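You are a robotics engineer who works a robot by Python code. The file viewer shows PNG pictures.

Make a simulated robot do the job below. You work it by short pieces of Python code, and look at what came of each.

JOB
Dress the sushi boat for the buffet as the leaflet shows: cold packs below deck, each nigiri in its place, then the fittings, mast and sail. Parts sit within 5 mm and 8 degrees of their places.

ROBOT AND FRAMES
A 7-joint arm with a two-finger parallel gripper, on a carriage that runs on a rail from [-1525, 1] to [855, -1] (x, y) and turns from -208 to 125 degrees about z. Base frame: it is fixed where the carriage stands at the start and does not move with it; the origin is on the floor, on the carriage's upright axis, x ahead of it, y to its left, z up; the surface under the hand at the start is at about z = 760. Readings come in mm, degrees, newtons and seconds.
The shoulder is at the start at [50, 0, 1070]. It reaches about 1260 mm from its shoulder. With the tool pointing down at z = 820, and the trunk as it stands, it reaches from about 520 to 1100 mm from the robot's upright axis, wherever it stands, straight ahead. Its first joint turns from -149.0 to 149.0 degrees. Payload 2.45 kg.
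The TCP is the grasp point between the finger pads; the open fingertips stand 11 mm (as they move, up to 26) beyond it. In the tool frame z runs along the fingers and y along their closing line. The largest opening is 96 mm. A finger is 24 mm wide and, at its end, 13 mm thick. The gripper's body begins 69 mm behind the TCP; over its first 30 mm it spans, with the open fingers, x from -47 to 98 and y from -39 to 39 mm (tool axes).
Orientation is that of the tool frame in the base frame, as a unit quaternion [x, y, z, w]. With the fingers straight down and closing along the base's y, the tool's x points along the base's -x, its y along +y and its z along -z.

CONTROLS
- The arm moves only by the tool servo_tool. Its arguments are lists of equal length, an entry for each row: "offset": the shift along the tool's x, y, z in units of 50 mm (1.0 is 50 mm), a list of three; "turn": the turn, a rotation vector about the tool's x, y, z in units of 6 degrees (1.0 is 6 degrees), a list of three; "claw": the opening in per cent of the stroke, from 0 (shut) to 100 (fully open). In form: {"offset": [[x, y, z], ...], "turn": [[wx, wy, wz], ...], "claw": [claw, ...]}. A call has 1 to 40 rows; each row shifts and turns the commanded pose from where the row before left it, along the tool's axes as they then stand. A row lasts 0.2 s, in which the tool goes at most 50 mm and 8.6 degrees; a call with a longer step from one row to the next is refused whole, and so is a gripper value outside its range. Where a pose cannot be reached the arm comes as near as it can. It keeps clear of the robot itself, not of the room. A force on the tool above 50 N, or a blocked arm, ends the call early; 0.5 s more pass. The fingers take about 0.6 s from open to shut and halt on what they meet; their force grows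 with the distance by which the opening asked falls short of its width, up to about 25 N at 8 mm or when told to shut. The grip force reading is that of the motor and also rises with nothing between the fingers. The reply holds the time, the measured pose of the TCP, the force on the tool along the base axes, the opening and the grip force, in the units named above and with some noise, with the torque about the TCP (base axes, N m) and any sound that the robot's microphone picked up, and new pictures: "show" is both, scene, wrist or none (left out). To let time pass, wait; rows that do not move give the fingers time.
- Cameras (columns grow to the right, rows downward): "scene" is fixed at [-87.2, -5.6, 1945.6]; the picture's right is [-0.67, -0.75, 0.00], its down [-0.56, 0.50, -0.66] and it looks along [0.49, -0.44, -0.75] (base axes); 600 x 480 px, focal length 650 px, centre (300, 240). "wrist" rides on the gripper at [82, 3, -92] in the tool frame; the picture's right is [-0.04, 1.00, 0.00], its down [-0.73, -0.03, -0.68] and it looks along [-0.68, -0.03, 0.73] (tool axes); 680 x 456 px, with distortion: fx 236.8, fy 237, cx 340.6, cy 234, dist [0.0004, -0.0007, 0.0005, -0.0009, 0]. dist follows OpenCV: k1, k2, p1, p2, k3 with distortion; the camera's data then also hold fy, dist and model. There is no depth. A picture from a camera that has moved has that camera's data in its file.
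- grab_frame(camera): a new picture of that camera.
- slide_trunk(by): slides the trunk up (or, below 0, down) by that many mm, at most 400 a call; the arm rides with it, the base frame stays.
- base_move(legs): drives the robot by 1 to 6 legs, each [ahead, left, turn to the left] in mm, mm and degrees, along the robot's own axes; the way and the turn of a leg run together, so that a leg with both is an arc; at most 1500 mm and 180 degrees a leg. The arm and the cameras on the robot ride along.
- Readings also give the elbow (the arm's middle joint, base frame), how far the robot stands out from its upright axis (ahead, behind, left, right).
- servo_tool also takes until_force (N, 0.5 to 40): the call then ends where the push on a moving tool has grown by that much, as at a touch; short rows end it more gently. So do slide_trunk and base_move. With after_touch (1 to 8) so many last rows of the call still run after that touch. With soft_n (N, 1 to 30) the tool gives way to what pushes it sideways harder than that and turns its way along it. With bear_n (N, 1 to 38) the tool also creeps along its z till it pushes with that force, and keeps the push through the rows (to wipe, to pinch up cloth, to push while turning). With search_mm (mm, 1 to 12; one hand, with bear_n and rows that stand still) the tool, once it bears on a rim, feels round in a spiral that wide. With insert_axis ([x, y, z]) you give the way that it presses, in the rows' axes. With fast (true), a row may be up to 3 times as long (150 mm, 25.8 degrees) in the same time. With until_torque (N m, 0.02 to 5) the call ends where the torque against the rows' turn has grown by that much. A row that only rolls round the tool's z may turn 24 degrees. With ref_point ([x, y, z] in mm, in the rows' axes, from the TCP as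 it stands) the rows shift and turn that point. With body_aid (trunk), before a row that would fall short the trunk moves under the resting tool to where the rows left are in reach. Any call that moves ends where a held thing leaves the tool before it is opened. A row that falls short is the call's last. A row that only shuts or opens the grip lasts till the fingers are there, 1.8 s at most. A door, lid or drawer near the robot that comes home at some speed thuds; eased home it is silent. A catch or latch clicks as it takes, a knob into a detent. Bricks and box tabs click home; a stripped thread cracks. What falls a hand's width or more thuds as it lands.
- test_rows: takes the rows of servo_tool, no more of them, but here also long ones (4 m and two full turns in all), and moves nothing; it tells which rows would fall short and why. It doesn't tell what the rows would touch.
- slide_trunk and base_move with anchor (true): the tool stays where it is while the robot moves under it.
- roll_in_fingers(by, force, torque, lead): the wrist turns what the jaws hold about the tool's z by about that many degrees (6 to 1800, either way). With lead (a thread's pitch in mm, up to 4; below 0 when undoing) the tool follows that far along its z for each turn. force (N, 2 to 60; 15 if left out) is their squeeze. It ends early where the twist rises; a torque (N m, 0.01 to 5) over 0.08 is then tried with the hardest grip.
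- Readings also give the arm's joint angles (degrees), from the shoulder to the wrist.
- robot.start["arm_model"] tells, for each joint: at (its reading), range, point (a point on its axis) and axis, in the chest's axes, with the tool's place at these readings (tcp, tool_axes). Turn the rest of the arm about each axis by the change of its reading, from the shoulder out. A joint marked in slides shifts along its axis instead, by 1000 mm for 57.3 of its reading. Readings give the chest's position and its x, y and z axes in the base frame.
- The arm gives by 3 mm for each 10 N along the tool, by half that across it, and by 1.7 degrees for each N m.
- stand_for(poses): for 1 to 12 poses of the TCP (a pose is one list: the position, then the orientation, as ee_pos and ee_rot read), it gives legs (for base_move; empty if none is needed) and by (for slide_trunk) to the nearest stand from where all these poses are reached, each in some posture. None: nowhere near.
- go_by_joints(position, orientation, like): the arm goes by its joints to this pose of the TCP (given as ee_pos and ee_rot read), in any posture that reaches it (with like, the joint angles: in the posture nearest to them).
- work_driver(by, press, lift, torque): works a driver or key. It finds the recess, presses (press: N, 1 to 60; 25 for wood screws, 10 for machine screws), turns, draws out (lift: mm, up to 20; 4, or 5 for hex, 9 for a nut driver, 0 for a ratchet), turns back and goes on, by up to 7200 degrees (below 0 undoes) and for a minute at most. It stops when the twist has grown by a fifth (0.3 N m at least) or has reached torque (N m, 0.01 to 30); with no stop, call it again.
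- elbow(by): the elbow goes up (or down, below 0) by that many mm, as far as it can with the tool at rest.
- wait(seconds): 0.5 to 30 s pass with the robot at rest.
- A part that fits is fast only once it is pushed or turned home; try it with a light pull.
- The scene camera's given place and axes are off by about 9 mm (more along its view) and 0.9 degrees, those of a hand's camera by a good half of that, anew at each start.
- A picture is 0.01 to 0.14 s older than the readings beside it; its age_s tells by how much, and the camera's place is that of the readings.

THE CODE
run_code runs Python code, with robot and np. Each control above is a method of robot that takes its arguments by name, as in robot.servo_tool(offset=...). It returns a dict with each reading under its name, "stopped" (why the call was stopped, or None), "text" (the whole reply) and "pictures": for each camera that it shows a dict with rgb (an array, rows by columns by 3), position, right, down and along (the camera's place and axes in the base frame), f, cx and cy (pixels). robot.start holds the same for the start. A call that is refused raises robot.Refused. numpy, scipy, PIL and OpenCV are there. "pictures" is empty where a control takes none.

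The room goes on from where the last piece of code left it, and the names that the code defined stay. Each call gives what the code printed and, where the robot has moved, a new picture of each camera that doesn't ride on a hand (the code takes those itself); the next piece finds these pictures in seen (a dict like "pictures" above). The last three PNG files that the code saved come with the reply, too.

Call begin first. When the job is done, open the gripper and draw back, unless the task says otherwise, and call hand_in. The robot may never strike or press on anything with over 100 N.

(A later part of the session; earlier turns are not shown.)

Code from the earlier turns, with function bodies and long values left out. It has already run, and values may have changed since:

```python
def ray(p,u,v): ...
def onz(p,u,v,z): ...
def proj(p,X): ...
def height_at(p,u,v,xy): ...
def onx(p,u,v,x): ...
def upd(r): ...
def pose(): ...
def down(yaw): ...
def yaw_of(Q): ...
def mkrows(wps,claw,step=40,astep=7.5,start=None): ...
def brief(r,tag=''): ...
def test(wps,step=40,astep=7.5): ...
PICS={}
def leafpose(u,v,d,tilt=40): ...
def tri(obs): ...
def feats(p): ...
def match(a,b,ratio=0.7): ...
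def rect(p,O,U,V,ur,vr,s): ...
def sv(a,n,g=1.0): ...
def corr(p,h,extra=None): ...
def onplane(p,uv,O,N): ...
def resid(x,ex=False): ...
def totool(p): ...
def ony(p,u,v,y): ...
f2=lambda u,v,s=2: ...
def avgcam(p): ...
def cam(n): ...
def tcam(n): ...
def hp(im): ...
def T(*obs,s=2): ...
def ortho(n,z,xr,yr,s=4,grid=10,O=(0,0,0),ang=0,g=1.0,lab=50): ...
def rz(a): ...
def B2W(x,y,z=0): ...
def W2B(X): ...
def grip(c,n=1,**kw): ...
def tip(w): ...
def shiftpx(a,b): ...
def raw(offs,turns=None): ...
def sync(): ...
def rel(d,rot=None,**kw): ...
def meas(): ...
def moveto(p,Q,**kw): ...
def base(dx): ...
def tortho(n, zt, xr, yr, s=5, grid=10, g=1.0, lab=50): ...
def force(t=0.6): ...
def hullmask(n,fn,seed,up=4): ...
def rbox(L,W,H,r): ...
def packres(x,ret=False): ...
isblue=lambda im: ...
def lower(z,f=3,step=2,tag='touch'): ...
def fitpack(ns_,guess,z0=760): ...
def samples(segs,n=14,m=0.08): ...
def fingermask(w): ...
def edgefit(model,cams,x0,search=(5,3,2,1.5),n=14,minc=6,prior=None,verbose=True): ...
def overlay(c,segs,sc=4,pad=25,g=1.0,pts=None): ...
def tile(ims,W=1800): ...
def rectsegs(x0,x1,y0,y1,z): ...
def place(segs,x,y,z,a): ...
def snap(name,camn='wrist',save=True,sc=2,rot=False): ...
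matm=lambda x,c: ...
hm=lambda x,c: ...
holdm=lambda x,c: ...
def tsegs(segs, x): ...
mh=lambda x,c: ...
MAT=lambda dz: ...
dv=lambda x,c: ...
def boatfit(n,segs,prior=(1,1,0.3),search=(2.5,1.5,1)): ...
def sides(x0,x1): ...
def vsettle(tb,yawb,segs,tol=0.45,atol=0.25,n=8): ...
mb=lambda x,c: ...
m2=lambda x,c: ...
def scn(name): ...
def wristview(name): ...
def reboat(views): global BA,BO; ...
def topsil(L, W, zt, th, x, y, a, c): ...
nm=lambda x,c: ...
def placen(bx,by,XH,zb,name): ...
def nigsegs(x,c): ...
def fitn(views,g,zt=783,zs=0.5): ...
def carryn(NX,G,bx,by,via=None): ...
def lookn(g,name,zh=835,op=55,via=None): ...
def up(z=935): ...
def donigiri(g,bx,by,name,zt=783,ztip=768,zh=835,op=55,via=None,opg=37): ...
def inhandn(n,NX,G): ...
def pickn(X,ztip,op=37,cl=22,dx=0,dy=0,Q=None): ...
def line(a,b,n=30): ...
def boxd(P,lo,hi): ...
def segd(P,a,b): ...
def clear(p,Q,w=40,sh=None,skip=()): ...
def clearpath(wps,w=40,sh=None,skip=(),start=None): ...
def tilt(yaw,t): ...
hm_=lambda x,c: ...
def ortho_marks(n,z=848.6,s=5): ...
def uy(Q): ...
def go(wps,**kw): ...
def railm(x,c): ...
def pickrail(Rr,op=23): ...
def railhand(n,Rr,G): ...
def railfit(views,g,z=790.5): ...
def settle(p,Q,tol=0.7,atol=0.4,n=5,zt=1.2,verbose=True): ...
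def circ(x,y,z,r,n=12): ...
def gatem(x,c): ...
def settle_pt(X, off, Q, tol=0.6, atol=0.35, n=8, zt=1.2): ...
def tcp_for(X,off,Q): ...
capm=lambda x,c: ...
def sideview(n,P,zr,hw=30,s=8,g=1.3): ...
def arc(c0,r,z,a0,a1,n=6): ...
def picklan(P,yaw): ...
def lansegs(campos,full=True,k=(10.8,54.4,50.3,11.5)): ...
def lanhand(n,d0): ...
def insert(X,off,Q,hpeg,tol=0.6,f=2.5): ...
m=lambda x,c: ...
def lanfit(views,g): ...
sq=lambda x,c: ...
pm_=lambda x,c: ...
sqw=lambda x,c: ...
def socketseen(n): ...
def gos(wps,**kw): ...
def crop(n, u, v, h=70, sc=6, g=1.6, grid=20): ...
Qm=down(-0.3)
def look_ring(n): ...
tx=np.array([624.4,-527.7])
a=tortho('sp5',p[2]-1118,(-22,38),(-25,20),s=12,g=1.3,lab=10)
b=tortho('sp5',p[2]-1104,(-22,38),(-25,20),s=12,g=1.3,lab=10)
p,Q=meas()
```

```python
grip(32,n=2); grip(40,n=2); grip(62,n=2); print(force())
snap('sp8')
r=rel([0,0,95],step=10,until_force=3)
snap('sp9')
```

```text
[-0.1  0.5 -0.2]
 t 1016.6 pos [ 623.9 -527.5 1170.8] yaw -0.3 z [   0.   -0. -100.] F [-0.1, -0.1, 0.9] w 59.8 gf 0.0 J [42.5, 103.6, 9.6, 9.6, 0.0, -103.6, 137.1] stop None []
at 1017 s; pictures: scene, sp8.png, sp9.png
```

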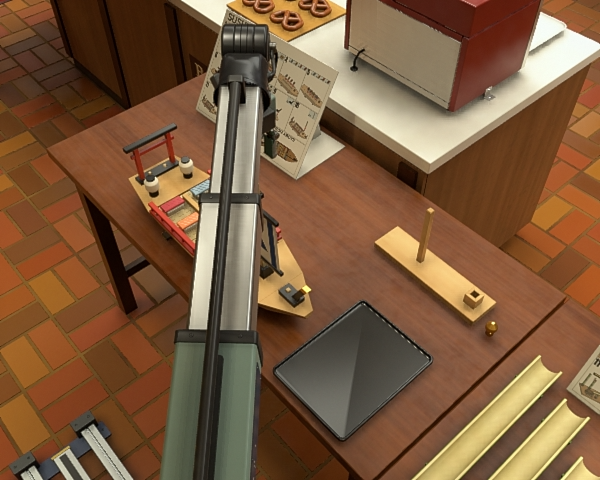

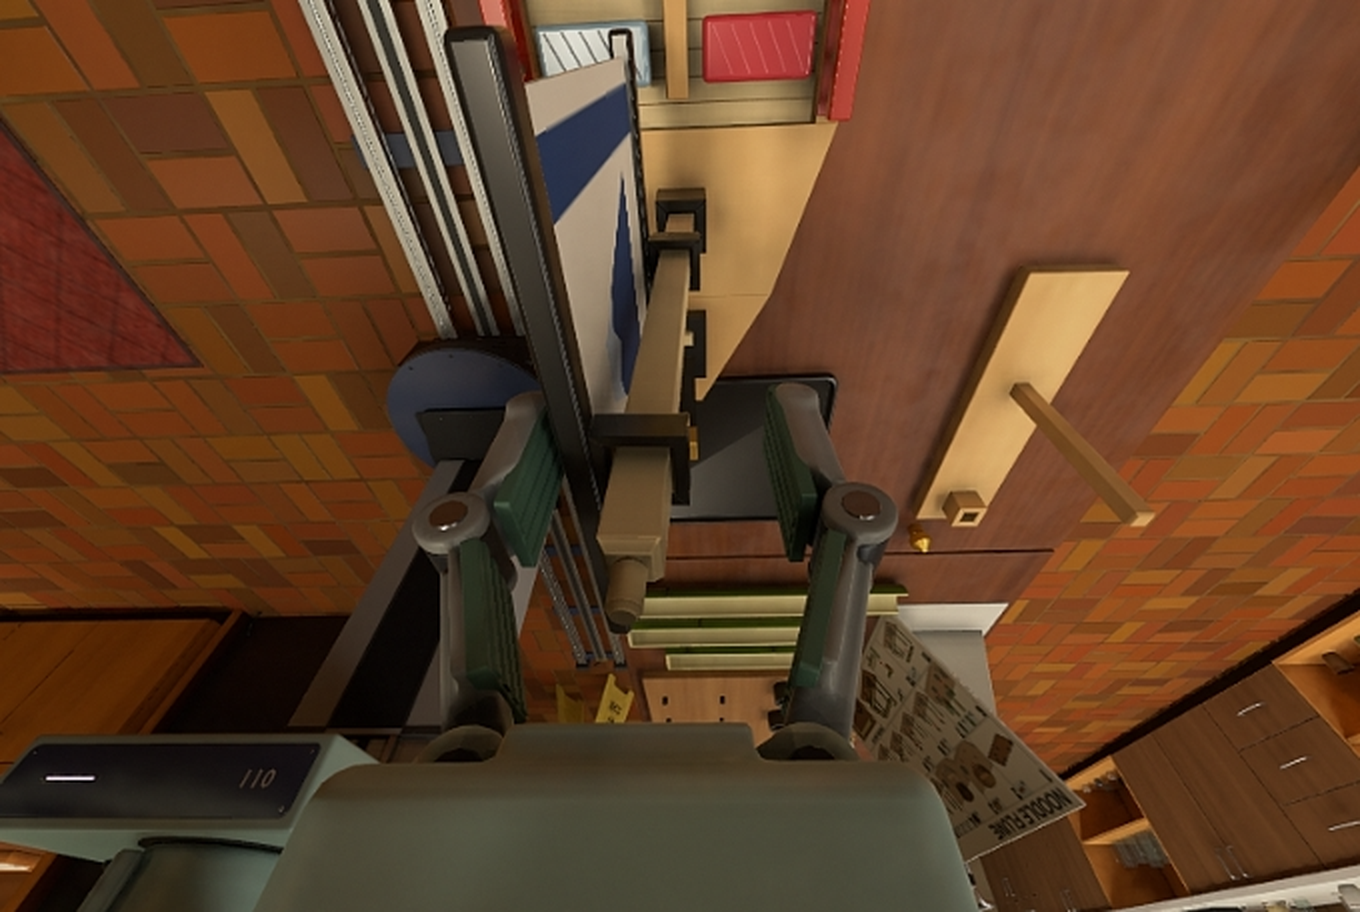

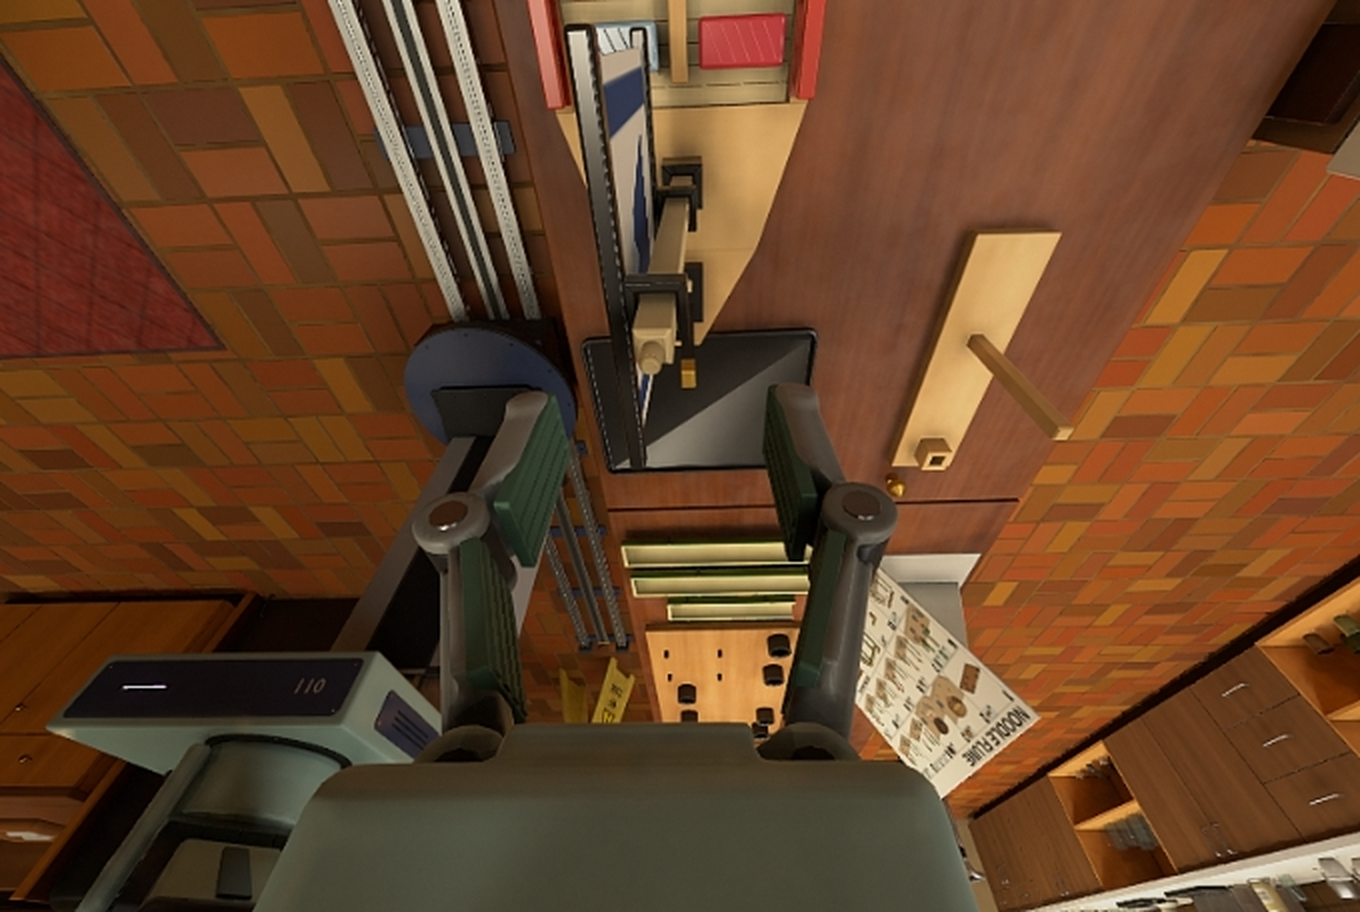

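```python
gos([([590,-540,1165],down(0))],claw=85); snap('ml0')
gos([([600,-550,1165],down(60))],claw=85); snap('ml1',save=False)
gos([([600,-505,1165],down(-35))],claw=85); snap('ml2')
ims=[ortho(n,1118,(604,644),(-541,-501),s=12,g=1.1,lab=10) for n in ['sp9','ml0','ml1','ml2']]
ims+=[ortho(n,860.5,(594,654),(-562,-502),s=8,g=1.8,lab=10) for n in ['sp7','sp8','ml0','ml2']]
sv(tile(ims,W=1930),'ml')
```

```text
t 1017.6 pos [ 589.6 -541.2 1166.1] yaw 0.3 z [   0.    0. -100.] F [-0.6, 0.4, 0.1] w 81.8 gf 0.1 J [45.0, 103.5, 9.1, 9.1, 0.1, -103.5, 134.2] stop None []
 t 1019.8 pos [ 601.4 -548.7 1165.4] yaw 60.3 z [   0.    0. -100.] F [-0.2, 0.3, 0.2] w 81.8 gf 0.0 J [44.8, 103.1, 9.5, 9.5, 0.0, -103.2, 74.6] stop None []
 t 1022.9 pos [ 601.6 -505.3 1164.8] yaw -34.8 z [   0.2   -0.1 -100. ] F [0.4, -0.2, -0.9] w 81.8 gf 0.2 J [42.4, 103.7, 8.6, 8.6, -0.1, -103.7, 171.9] stop None []
at 1023 s; pictures: scene, ml0.png, ml2.png, ml.png
```

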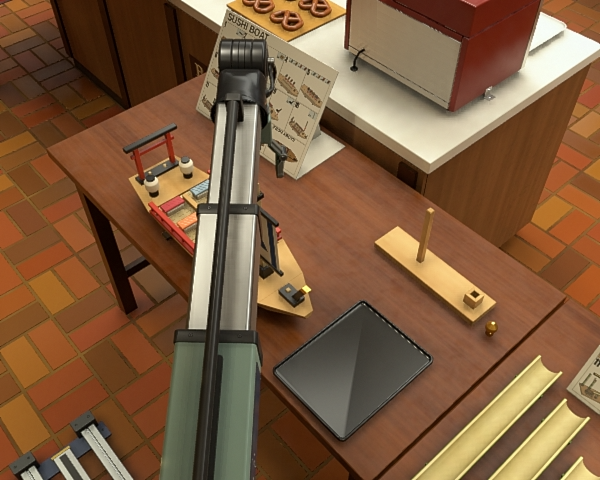

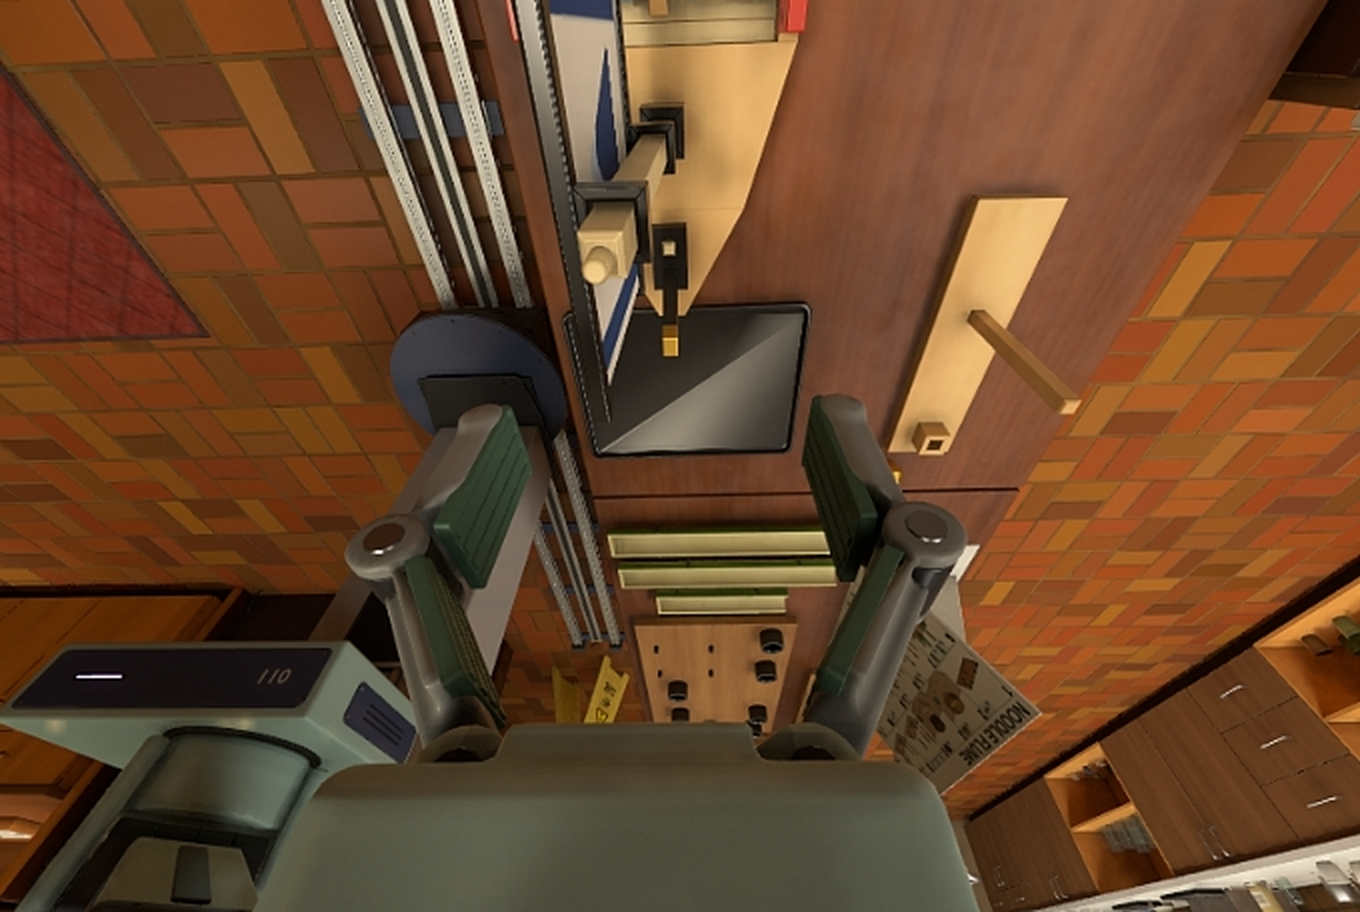

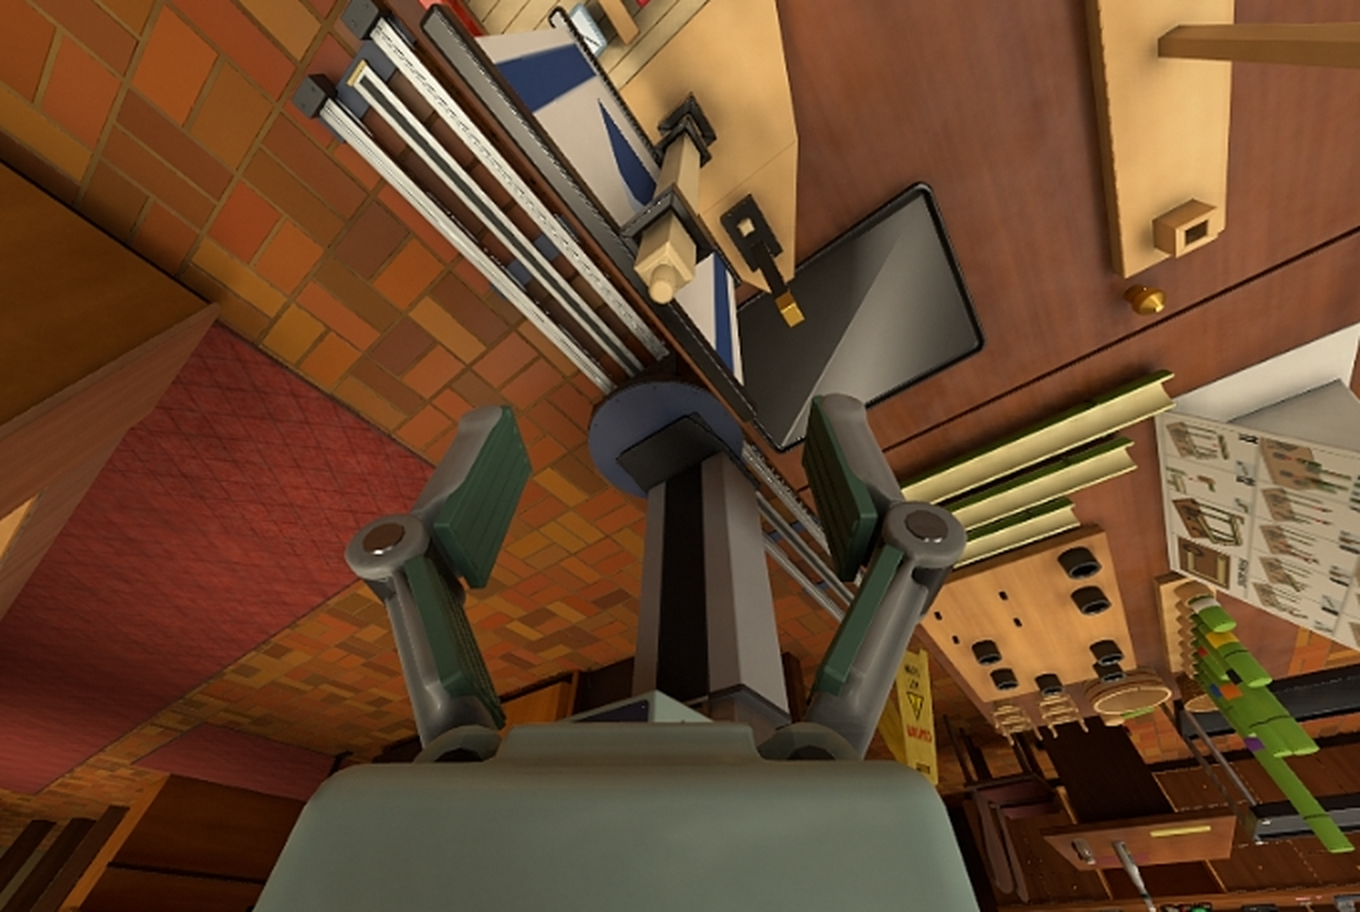

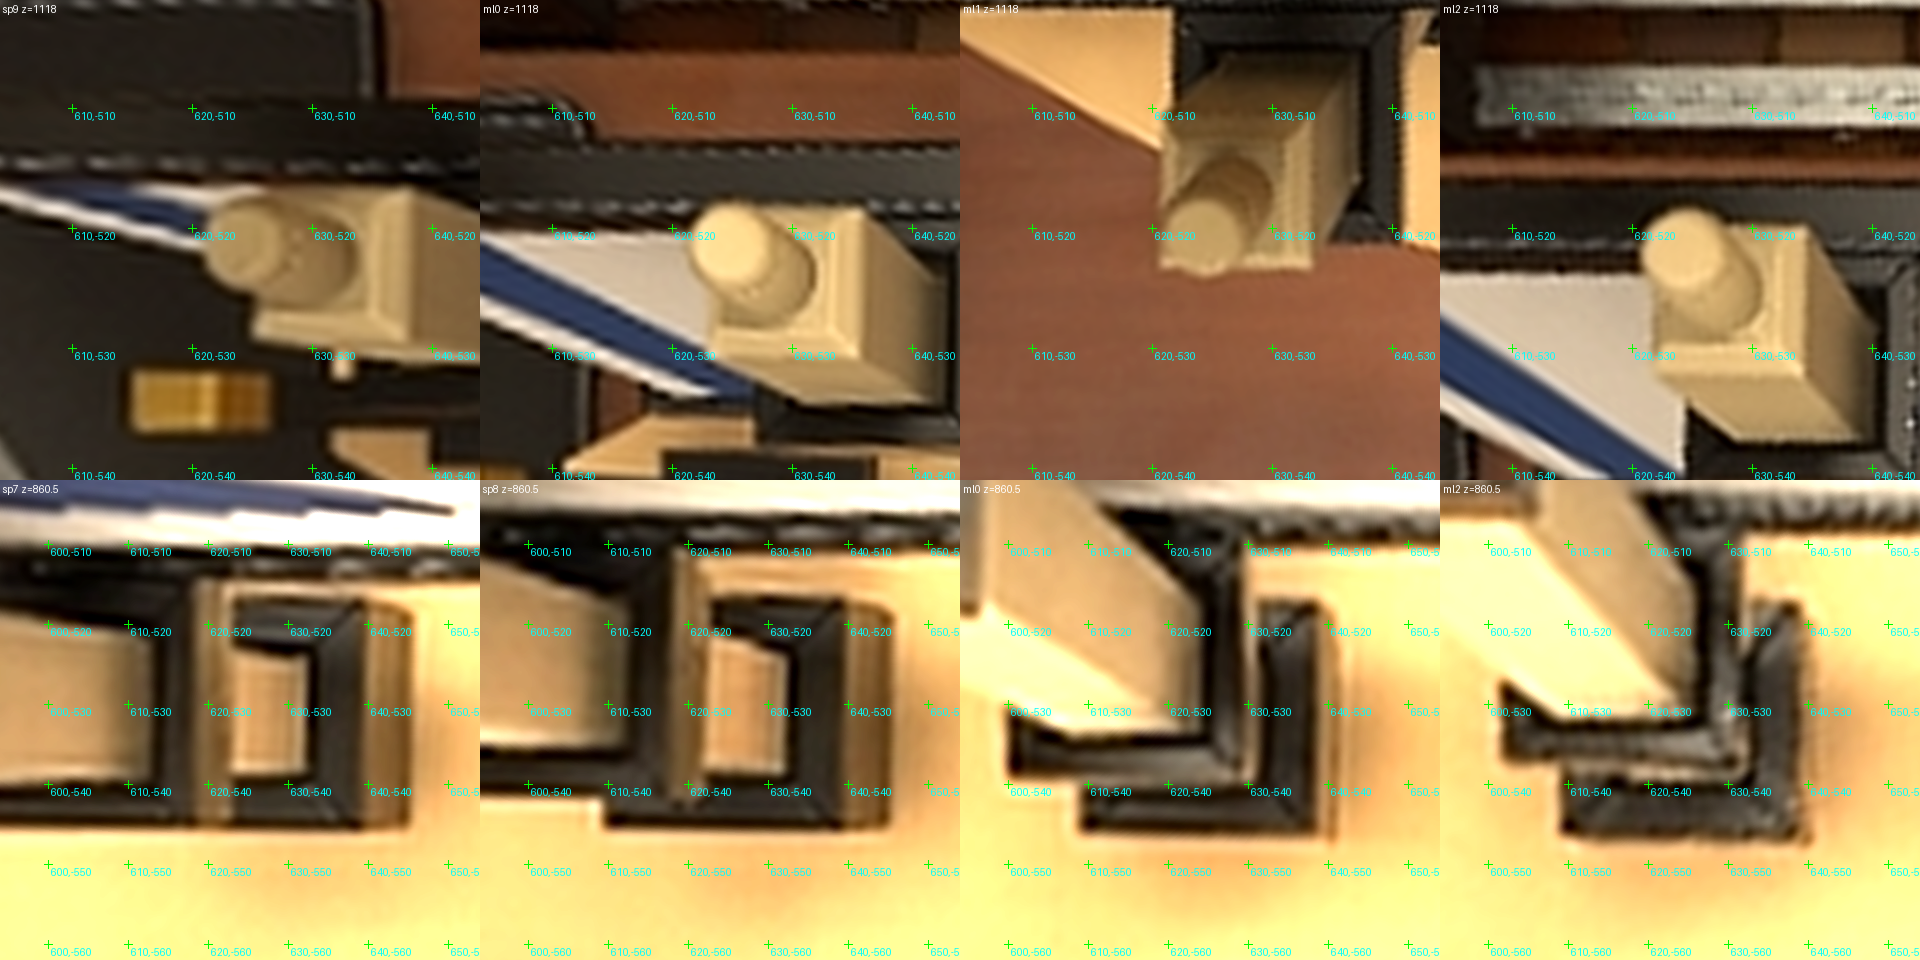

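```python
def edges_row(n,row,c0,c1):
    a=PICS[n]['rgb'].astype(float).mean(2)[row,c0:c1]
    return a
np.set_printoptions(linewidth=200)
for row in [101,104,106,107,108,109,110,111,112,113]:
    for n in ['sp7','sp8']:
        print(row,n,edges_row(n,row,324,357).round().astype(int))
ims=[crop('sp7',680,225,h=44,sc=16,g=2.0,grid=10),crop('sp8',680,225,h=44,sc=16,g=2.0,grid=10)]
sv(tile(ims,W=1500),'sock')
```

```text
101 sp7 [ 65  41  93  78  14  42  42  38  33  28  24  22  19  18  22  22  23  24  25  24  23  25  25  25  27  28  31  19  21 106 116 115 116]
101 sp8 [103  98 104  68   9  27  29  24  20  18  14  16  17  17  20  20  21  22  23  22  21  21  20  22  23  27  28  16  24 101 109 111 114]
104 sp7 [ 52  51  68  92  39  44  35  27  35  31  27  23  20  20  21  22  23  24  26  27  28  28  29  27  24  30  38  29  21 104 116 114 116]
104 sp8 [103  95  99  84  24  29  24  17  22  21  17  16  18  18  19  20  22  22  23  25  23  24  23  24  22  26  31  25  17  99 112 110 111]
106 sp7 [ 24  12  48 102  33  40  41  40  32   7   6   5   5   6   6   6   6   7  14  17  17  23  29   9  42  29  31  30  21 101 116 114 115]
106 sp8 [101  94  94  93  19  27  27  26  21   6   5   4   4   4   4   5   9  16  15  15  23  24  27   6  23  27  26  22  17  97 110 108 110]
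107 sp7 [ 24  14  48 104  31  38  39  39  47   3  33  60  61  67  69  73  78  78  78  78  76  79  62   9  23  28  32  29  21 103 117 113 113]
107 sp8 [101  92  93  98  17  25  25  25  29   2  37  62  63  63  65  66  69  69  70  68  68  74  78  16  20  26  24  24  16  97 111 108 108]
108 sp7 [ 26  17  44 112  27  38  38  37  47   2  27  73  69  69  70  72  75  75  75  73  75  77  67  12  21  28  32  29  22 103 118 116 116]
108 sp8 [103  94  94 100  14  24  23  23  27   3  58  65  64  66  66  67  68  68  69  71  69  74  74  14  16  25  24  21  15  99 109 108 109]
109 sp7 [ 26  20  43 117  25  37  36  38  46   2  14  79  76  74  74  78  78  79  81  81  80  83  80  19  21  28  30  28  23 104 118 114 116]
109 sp8 [101  95  94 107  11  21  21  22  24   9  79  76  74  73  74  74  76  75  78  78  76  84  77  15  16  25  24  21  16  97 109 109 108]
110 sp7 [ 26  32  33 114  35  36  34  36  46   2  22  86  79  77  76  78  78  81  82  81  82  84  86  20  18  28  29  28  23 104 117 115 117]
110 sp8 [ 95  94  93 104  21  18  20  20  19  33  87  78  77  78  74  77  76  79  82  82  81  86  75  16  15  25  23  21  15  97 111 106 108]
111 sp7 [ 29  42  28 113  40  35  34  36  44   2  26  90  85  85  83  86  87  86  89  88  87  89  96  26  16  27  29  27  21 106 120 117 118]
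111 sp8 [ 93  95  92 101  41  16  17  18  15  70  93  87  86  88  83  85  87  87  88  88  88  91  72  15  12  24  23  21  14  98 113 108 111]
112 sp7 [ 32  56  27 106  54  31  34  33  44   5  44  94  90  88  88  89  90  90  92  90  91  91 100  27  17  27  30  27  21 108 123 118 117]
112 sp8 [ 87  96  93 101  43  15  17  16  12  93  98  93  93  94  89  90  91  92  92  90  91  92  67  15  13  22  22  20  15  98 112 109 111]
113 sp7 [ 27  50  24  98  58  32  34  35  40   7  53  95  92  90  90  92  93  93  94  93  93  94 105  29  15  26  29  25  19 109 124 119 119]
113 sp8 [ 79  98  94 100  45  14  17  15  16  97  94  93  93  94  90  90  90  92  93  91  92  97  76  18  14  23  24  20  15  99 114 110 111]
at 1023 s; pictures: sock.png
```

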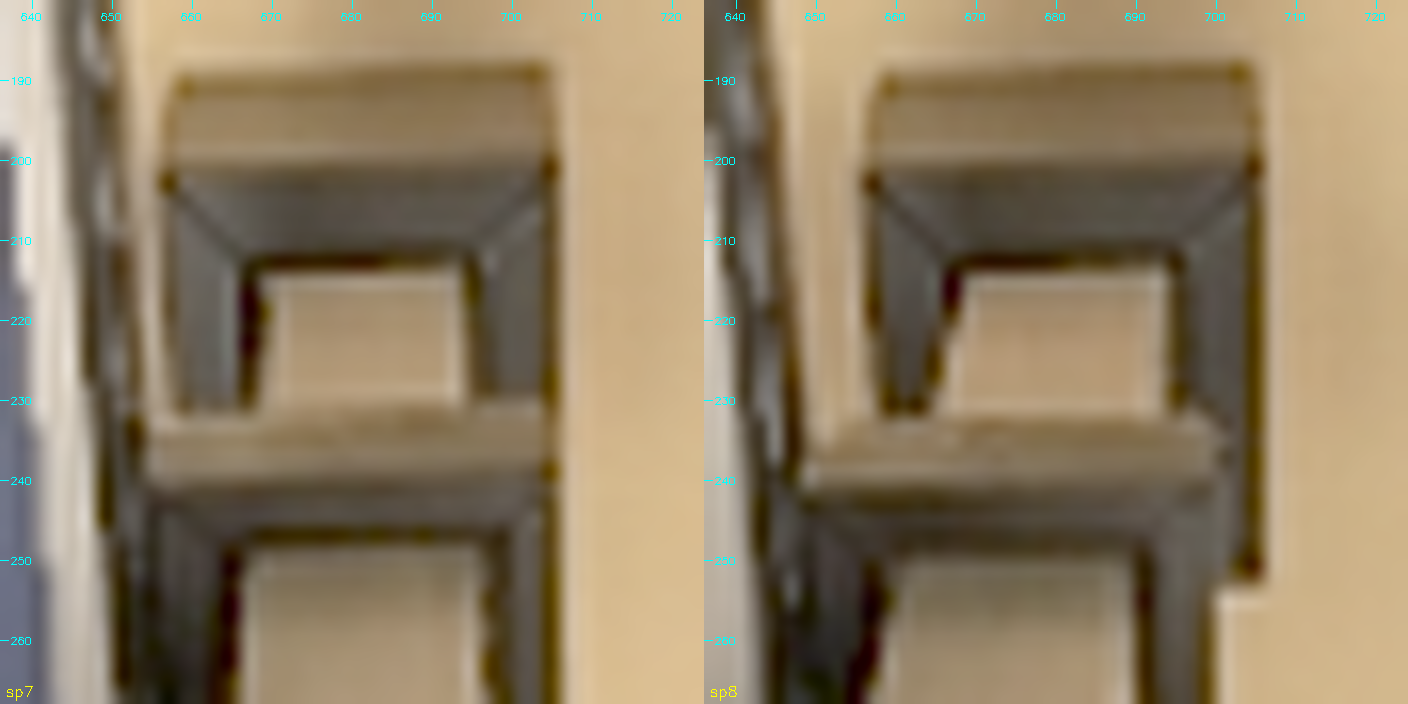

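```python
Qm=down(-0.3)
gos([([624.3,-517.5,1165],Qm)],claw=62)
settle(np.array([624.3,-517.5,1150]),Qm,tol=1.0)
lower(1079,f=1.5,step=4)
settle(np.array([624.3,-517.5,1079]),Qm,tol=0.8)
snap('st_a')
sv(tortho('st_a',4,(-40,100),(-35,35),s=10,g=1.5,lab=10),'tg')
```

```text
t 1024.4 pos [ 624.5 -518.3 1162.4] yaw -0.3 z [   0.     0.4 -100. ] F [0.5, -0.4, 0.1] w 59.4 gf 0.0 J [42.0, 103.2, 9.4, 9.4, 0.2, -103.3, 137.8] stop None []
settled 2 [ 623.9 -517.6 1149.9] err [0.4 0.1 0.1] [0.23, 0.07, 0.12]
  lower -> [ 623.4 -518.5 1079.4] F [-0.1 -0.2 -0.2] free
settled 1 [ 624.3 -517.8 1078.3] err [-0.   0.3  0.7] [0.25, 0.06, 0.08]
at 1031 s; pictures: scene, st_a.png, tg.png
```

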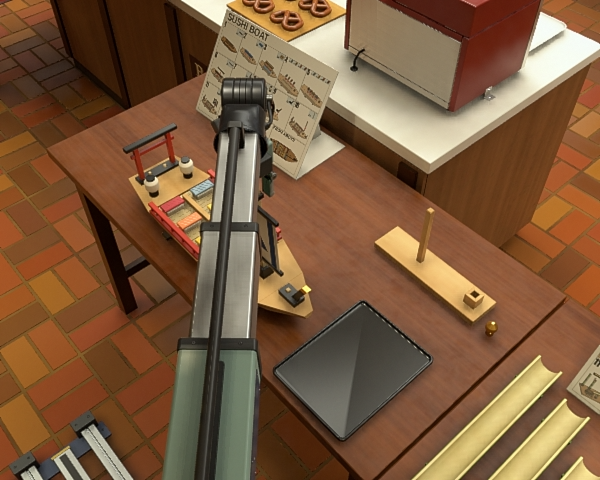

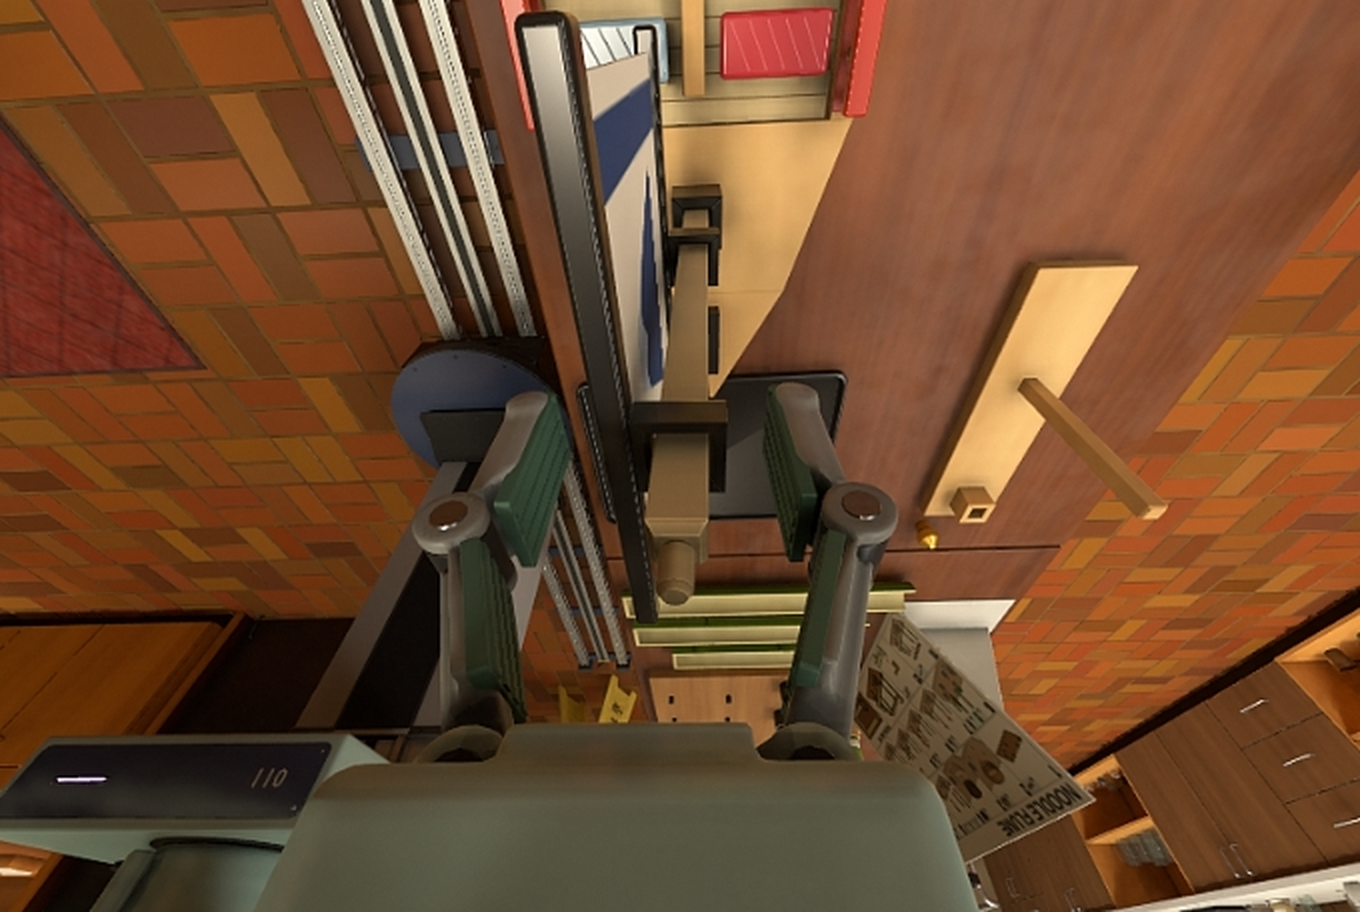

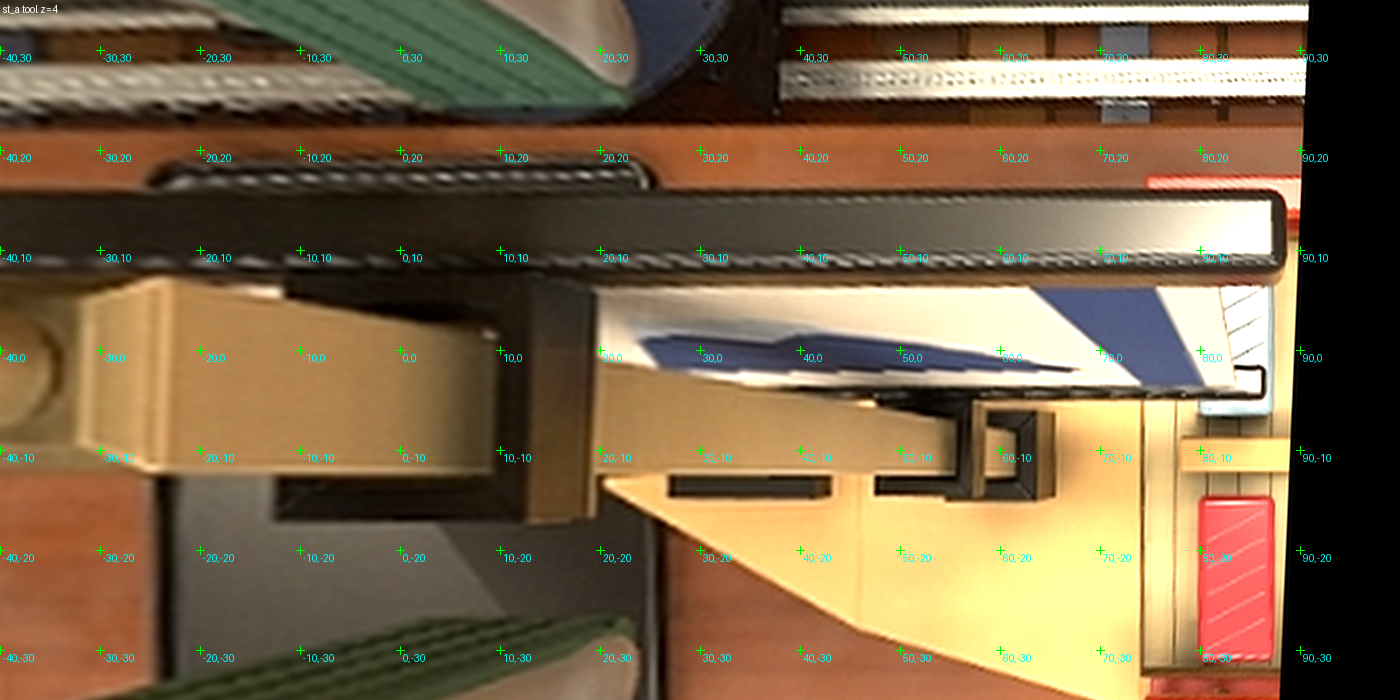

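```python
grip(41,n=2)
F0=force(1.5); print('F0',F0)
r=rel([0,-12,0],step=1.5,until_force=1.2); print(force(1.0))
log=[]
for i in range(9):
    r=rel([0,-1.5,0],step=1.5,quiet=True)
    F=force(1.0); p=meas()[0]
    print(i,p,F)
    if F[1]-F0[1]>0.8: break
    if p[1]<-542: break
snap('st_b')
```

```text
F0 [-0.1 -0.  -0.2]
 t 1035.2 pos [ 625.2 -528.6 1078.6] yaw -0.5 z [  -0.    -0.4 -100. ] F [0.3, -0.2, 0.2] w 39.5 gf 0.2 J [42.4, 96.9, 9.1, 9.1, -0.1, -96.7, 137.4] stop None []
[ 0.1 -0.  -0. ]
0 [ 624.7 -531.9 1078.5] [-0.1  0.   0. ]
1 [ 624.4 -531.8 1078.2] [ 0.2 -0.   0.1]
2 [ 623.8 -532.6 1078.4] [ 0.2  0.2 -0.1]
3 [ 625.  -535.9 1077.7] [ 0.  -0.1  0.1]
4 [ 625.  -536.6 1077.7] [-0.1  0.1  0.2]
5 [ 625.4 -538.2 1077.6] [0.  0.4 0.2]
6 [ 624.4 -539.5 1078.1] [-0.1  0.3  0.1]
7 [ 623.3 -541.2 1078.1] [-0.   0.5  0.1]
8 [ 623.4 -542.8 1077.5] [0.1 1.  0.3]
at 1051 s; pictures: scene, st_b.png
```

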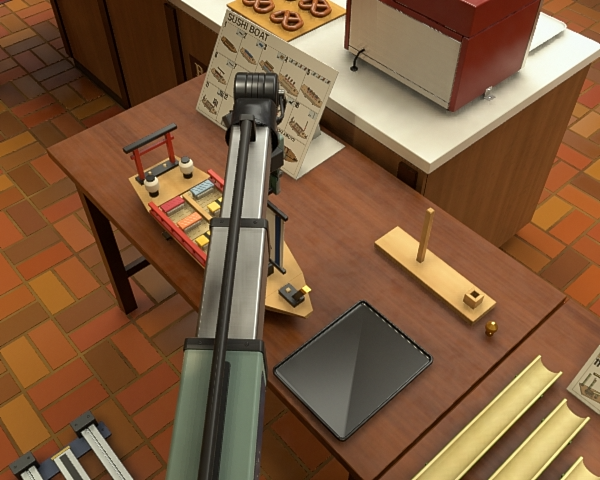

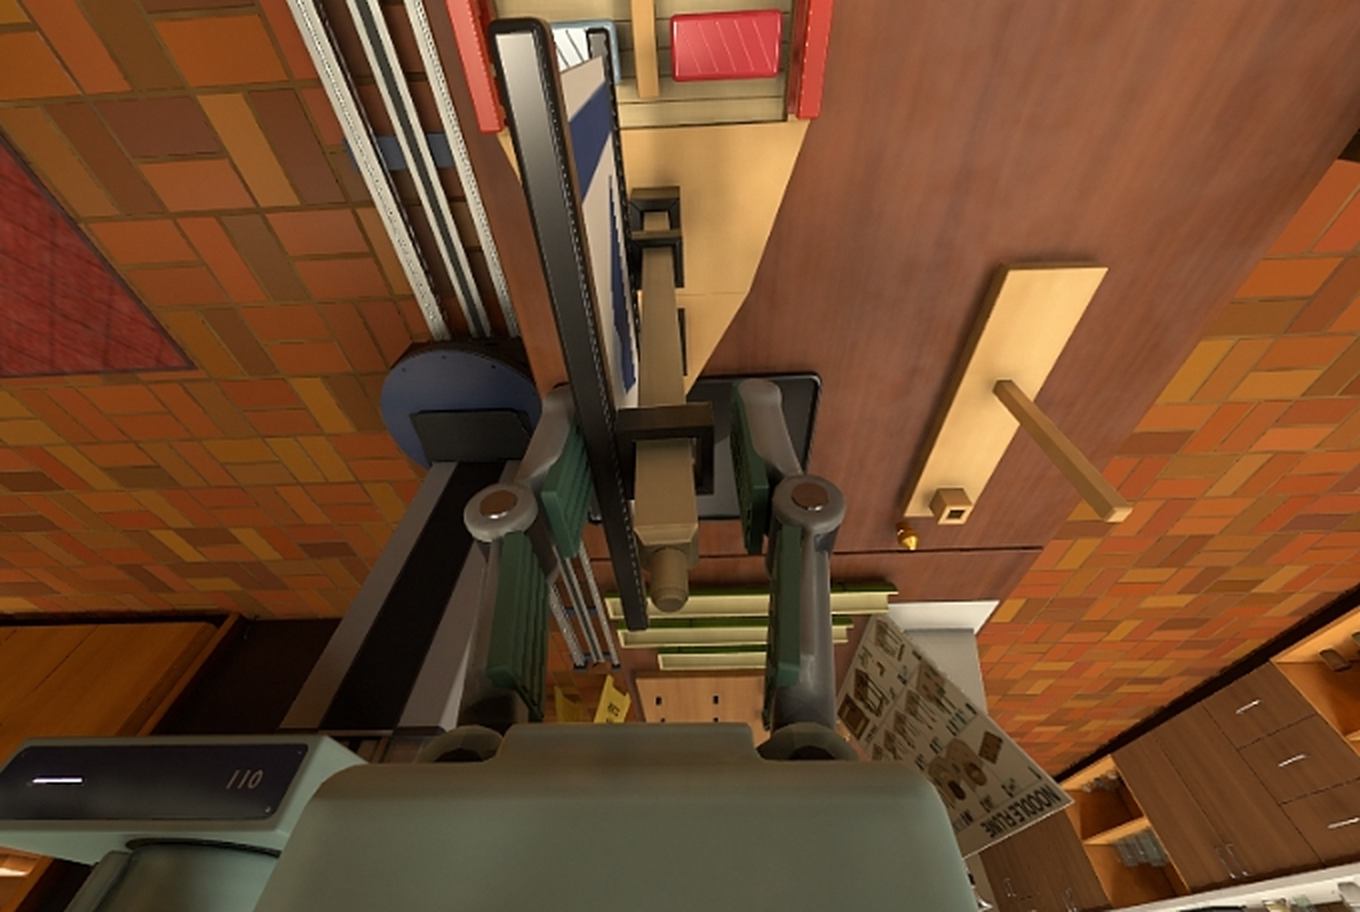

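```python
def pin_at(n,z=1118):
    return ortho(n,z,(604,644),(-551,-511),s=11,g=1.4,lab=10)
r=rel([0,8,0],step=0.8); snap('st_c',save=False); print(force())
r=rel([0,5,0],step=0.4); snap('st_d',save=False); print(force())
r=rel([0,3,0],step=0.3); snap('st_e',save=False); print(force())
robot.wait(seconds=3); snap('st_f')
sv(tile([pin_at(n) for n in ['st_a','st_b','st_c','st_d','st_e','st_f']],W=1330),'pins')
```

```text
t 1053.6 pos [ 623.2 -536.6 1078.7] yaw -0.5 z [  -0.    -0.4 -100. ] F [-0.3, 0.5, -1.0] w 39.5 gf 0.1 J [42.8, 96.9, 9.2, 9.2, -0.1, -96.7, 137.0] stop None []
[ 0.1 -0.2 -0.2]
 t 1057.1 pos [ 624.9 -531.4 1077.6] yaw -0.5 z [  -0.    -0.4 -100. ] F [-0.1, -0.5, 0.8] w 39.5 gf 0.2 J [42.5, 97.0, 9.1, 9.1, -0.1, -96.7, 137.3] stop None []
[ 0.   0.2 -0.2]
 t 1059.8 pos [ 624.8 -527.9 1078.8] yaw -0.5 z [  -0.    -0.4 -100. ] F [-0.6, 0.2, -0.5] w 39.5 gf 0.1 J [42.4, 97.0, 9.1, 9.1, -0.1, -96.7, 137.4] stop None []
[-0.1 -0.2 -0.2]
at 1063 s; pictures: scene, st_f.png, pins.png
```

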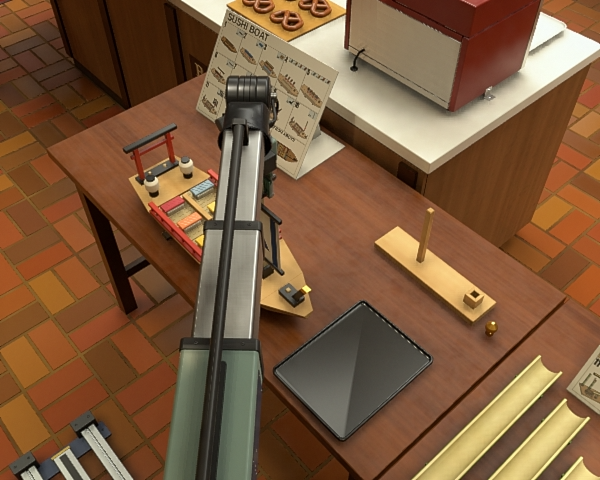

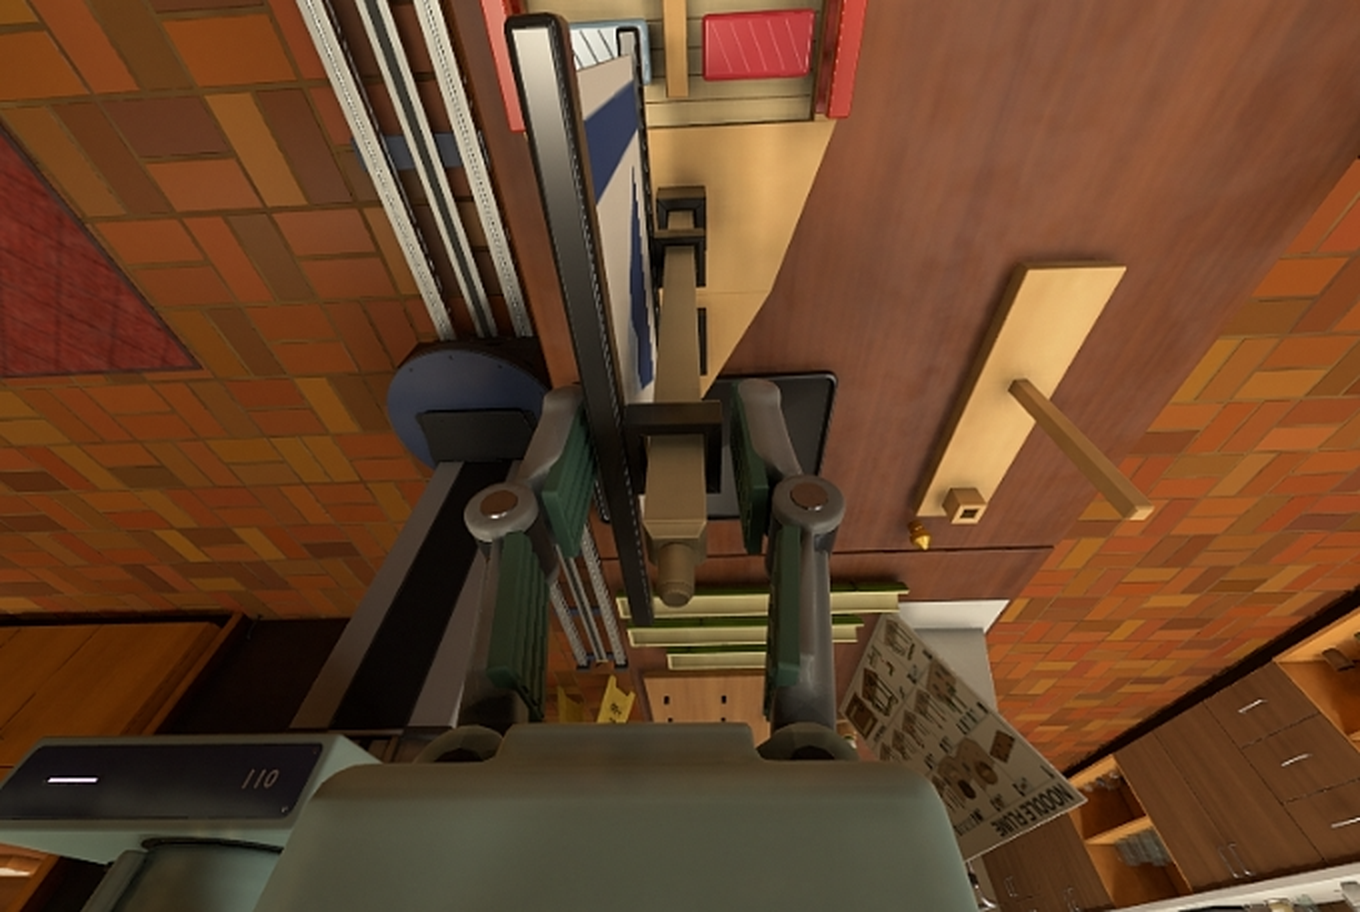

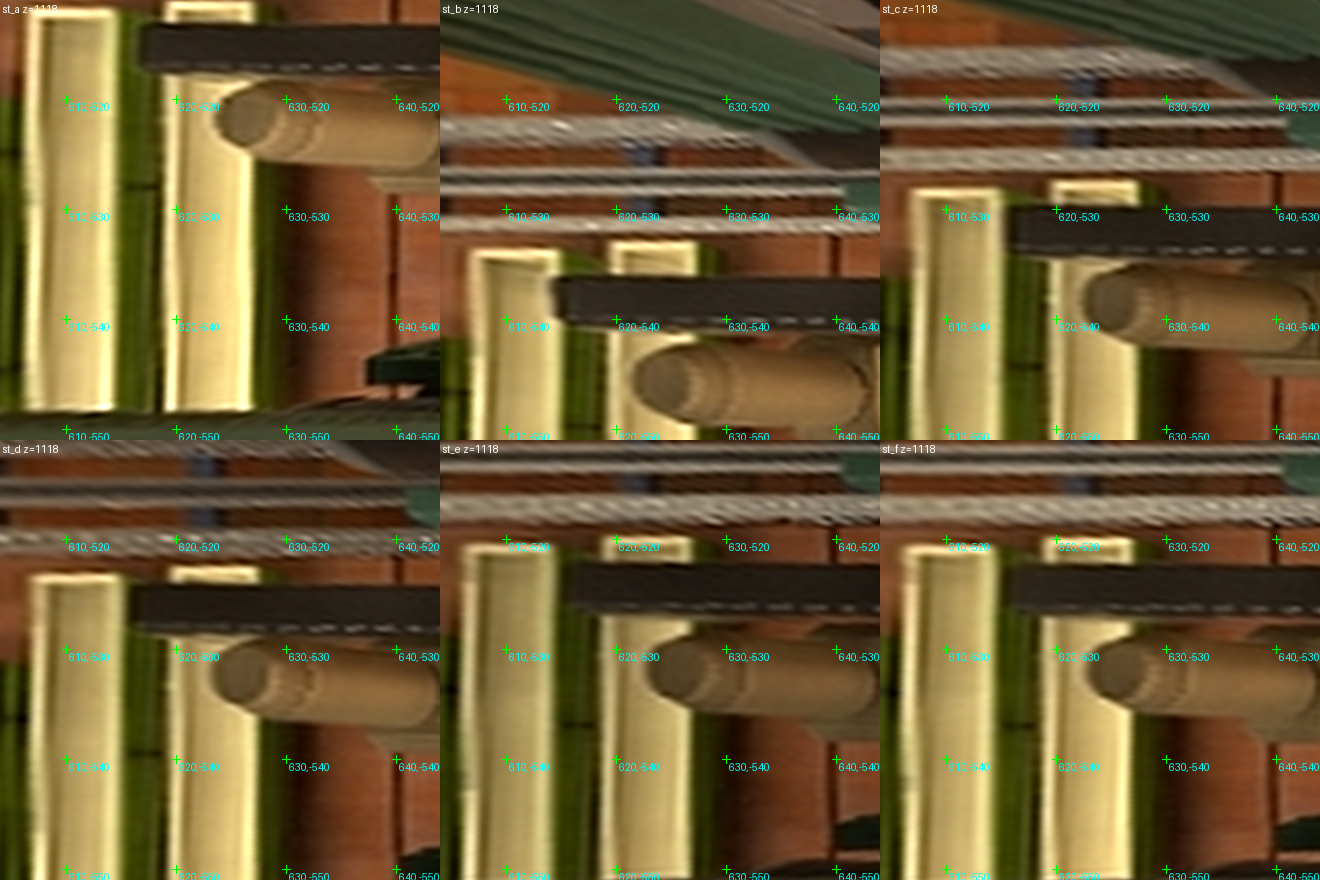

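```python
grip(46,n=2); snap('st_g',save=False)
grip(62,n=2); snap('st_h',save=False)
robot.wait(seconds=15); snap('st_i')
r=rel([0,0,90],step=10,until_force=2); snap('st_j',save=False)
sv(tile([pin_at(n) for n in ['st_g','st_h','st_i','st_j']],W=1800),'pins')
```

```text
t 1084.6 pos [ 623.6 -526.3 1167.7] yaw -0.5 z [  -0.    -0.4 -100. ] F [0.2, -0.1, 1.0] w 59.7 gf 0.1 J [42.4, 103.4, 9.5, 9.5, -0.1, -103.2, 137.4] stop None []
at 1085 s; pictures: scene, st_i.png, pins.png
```

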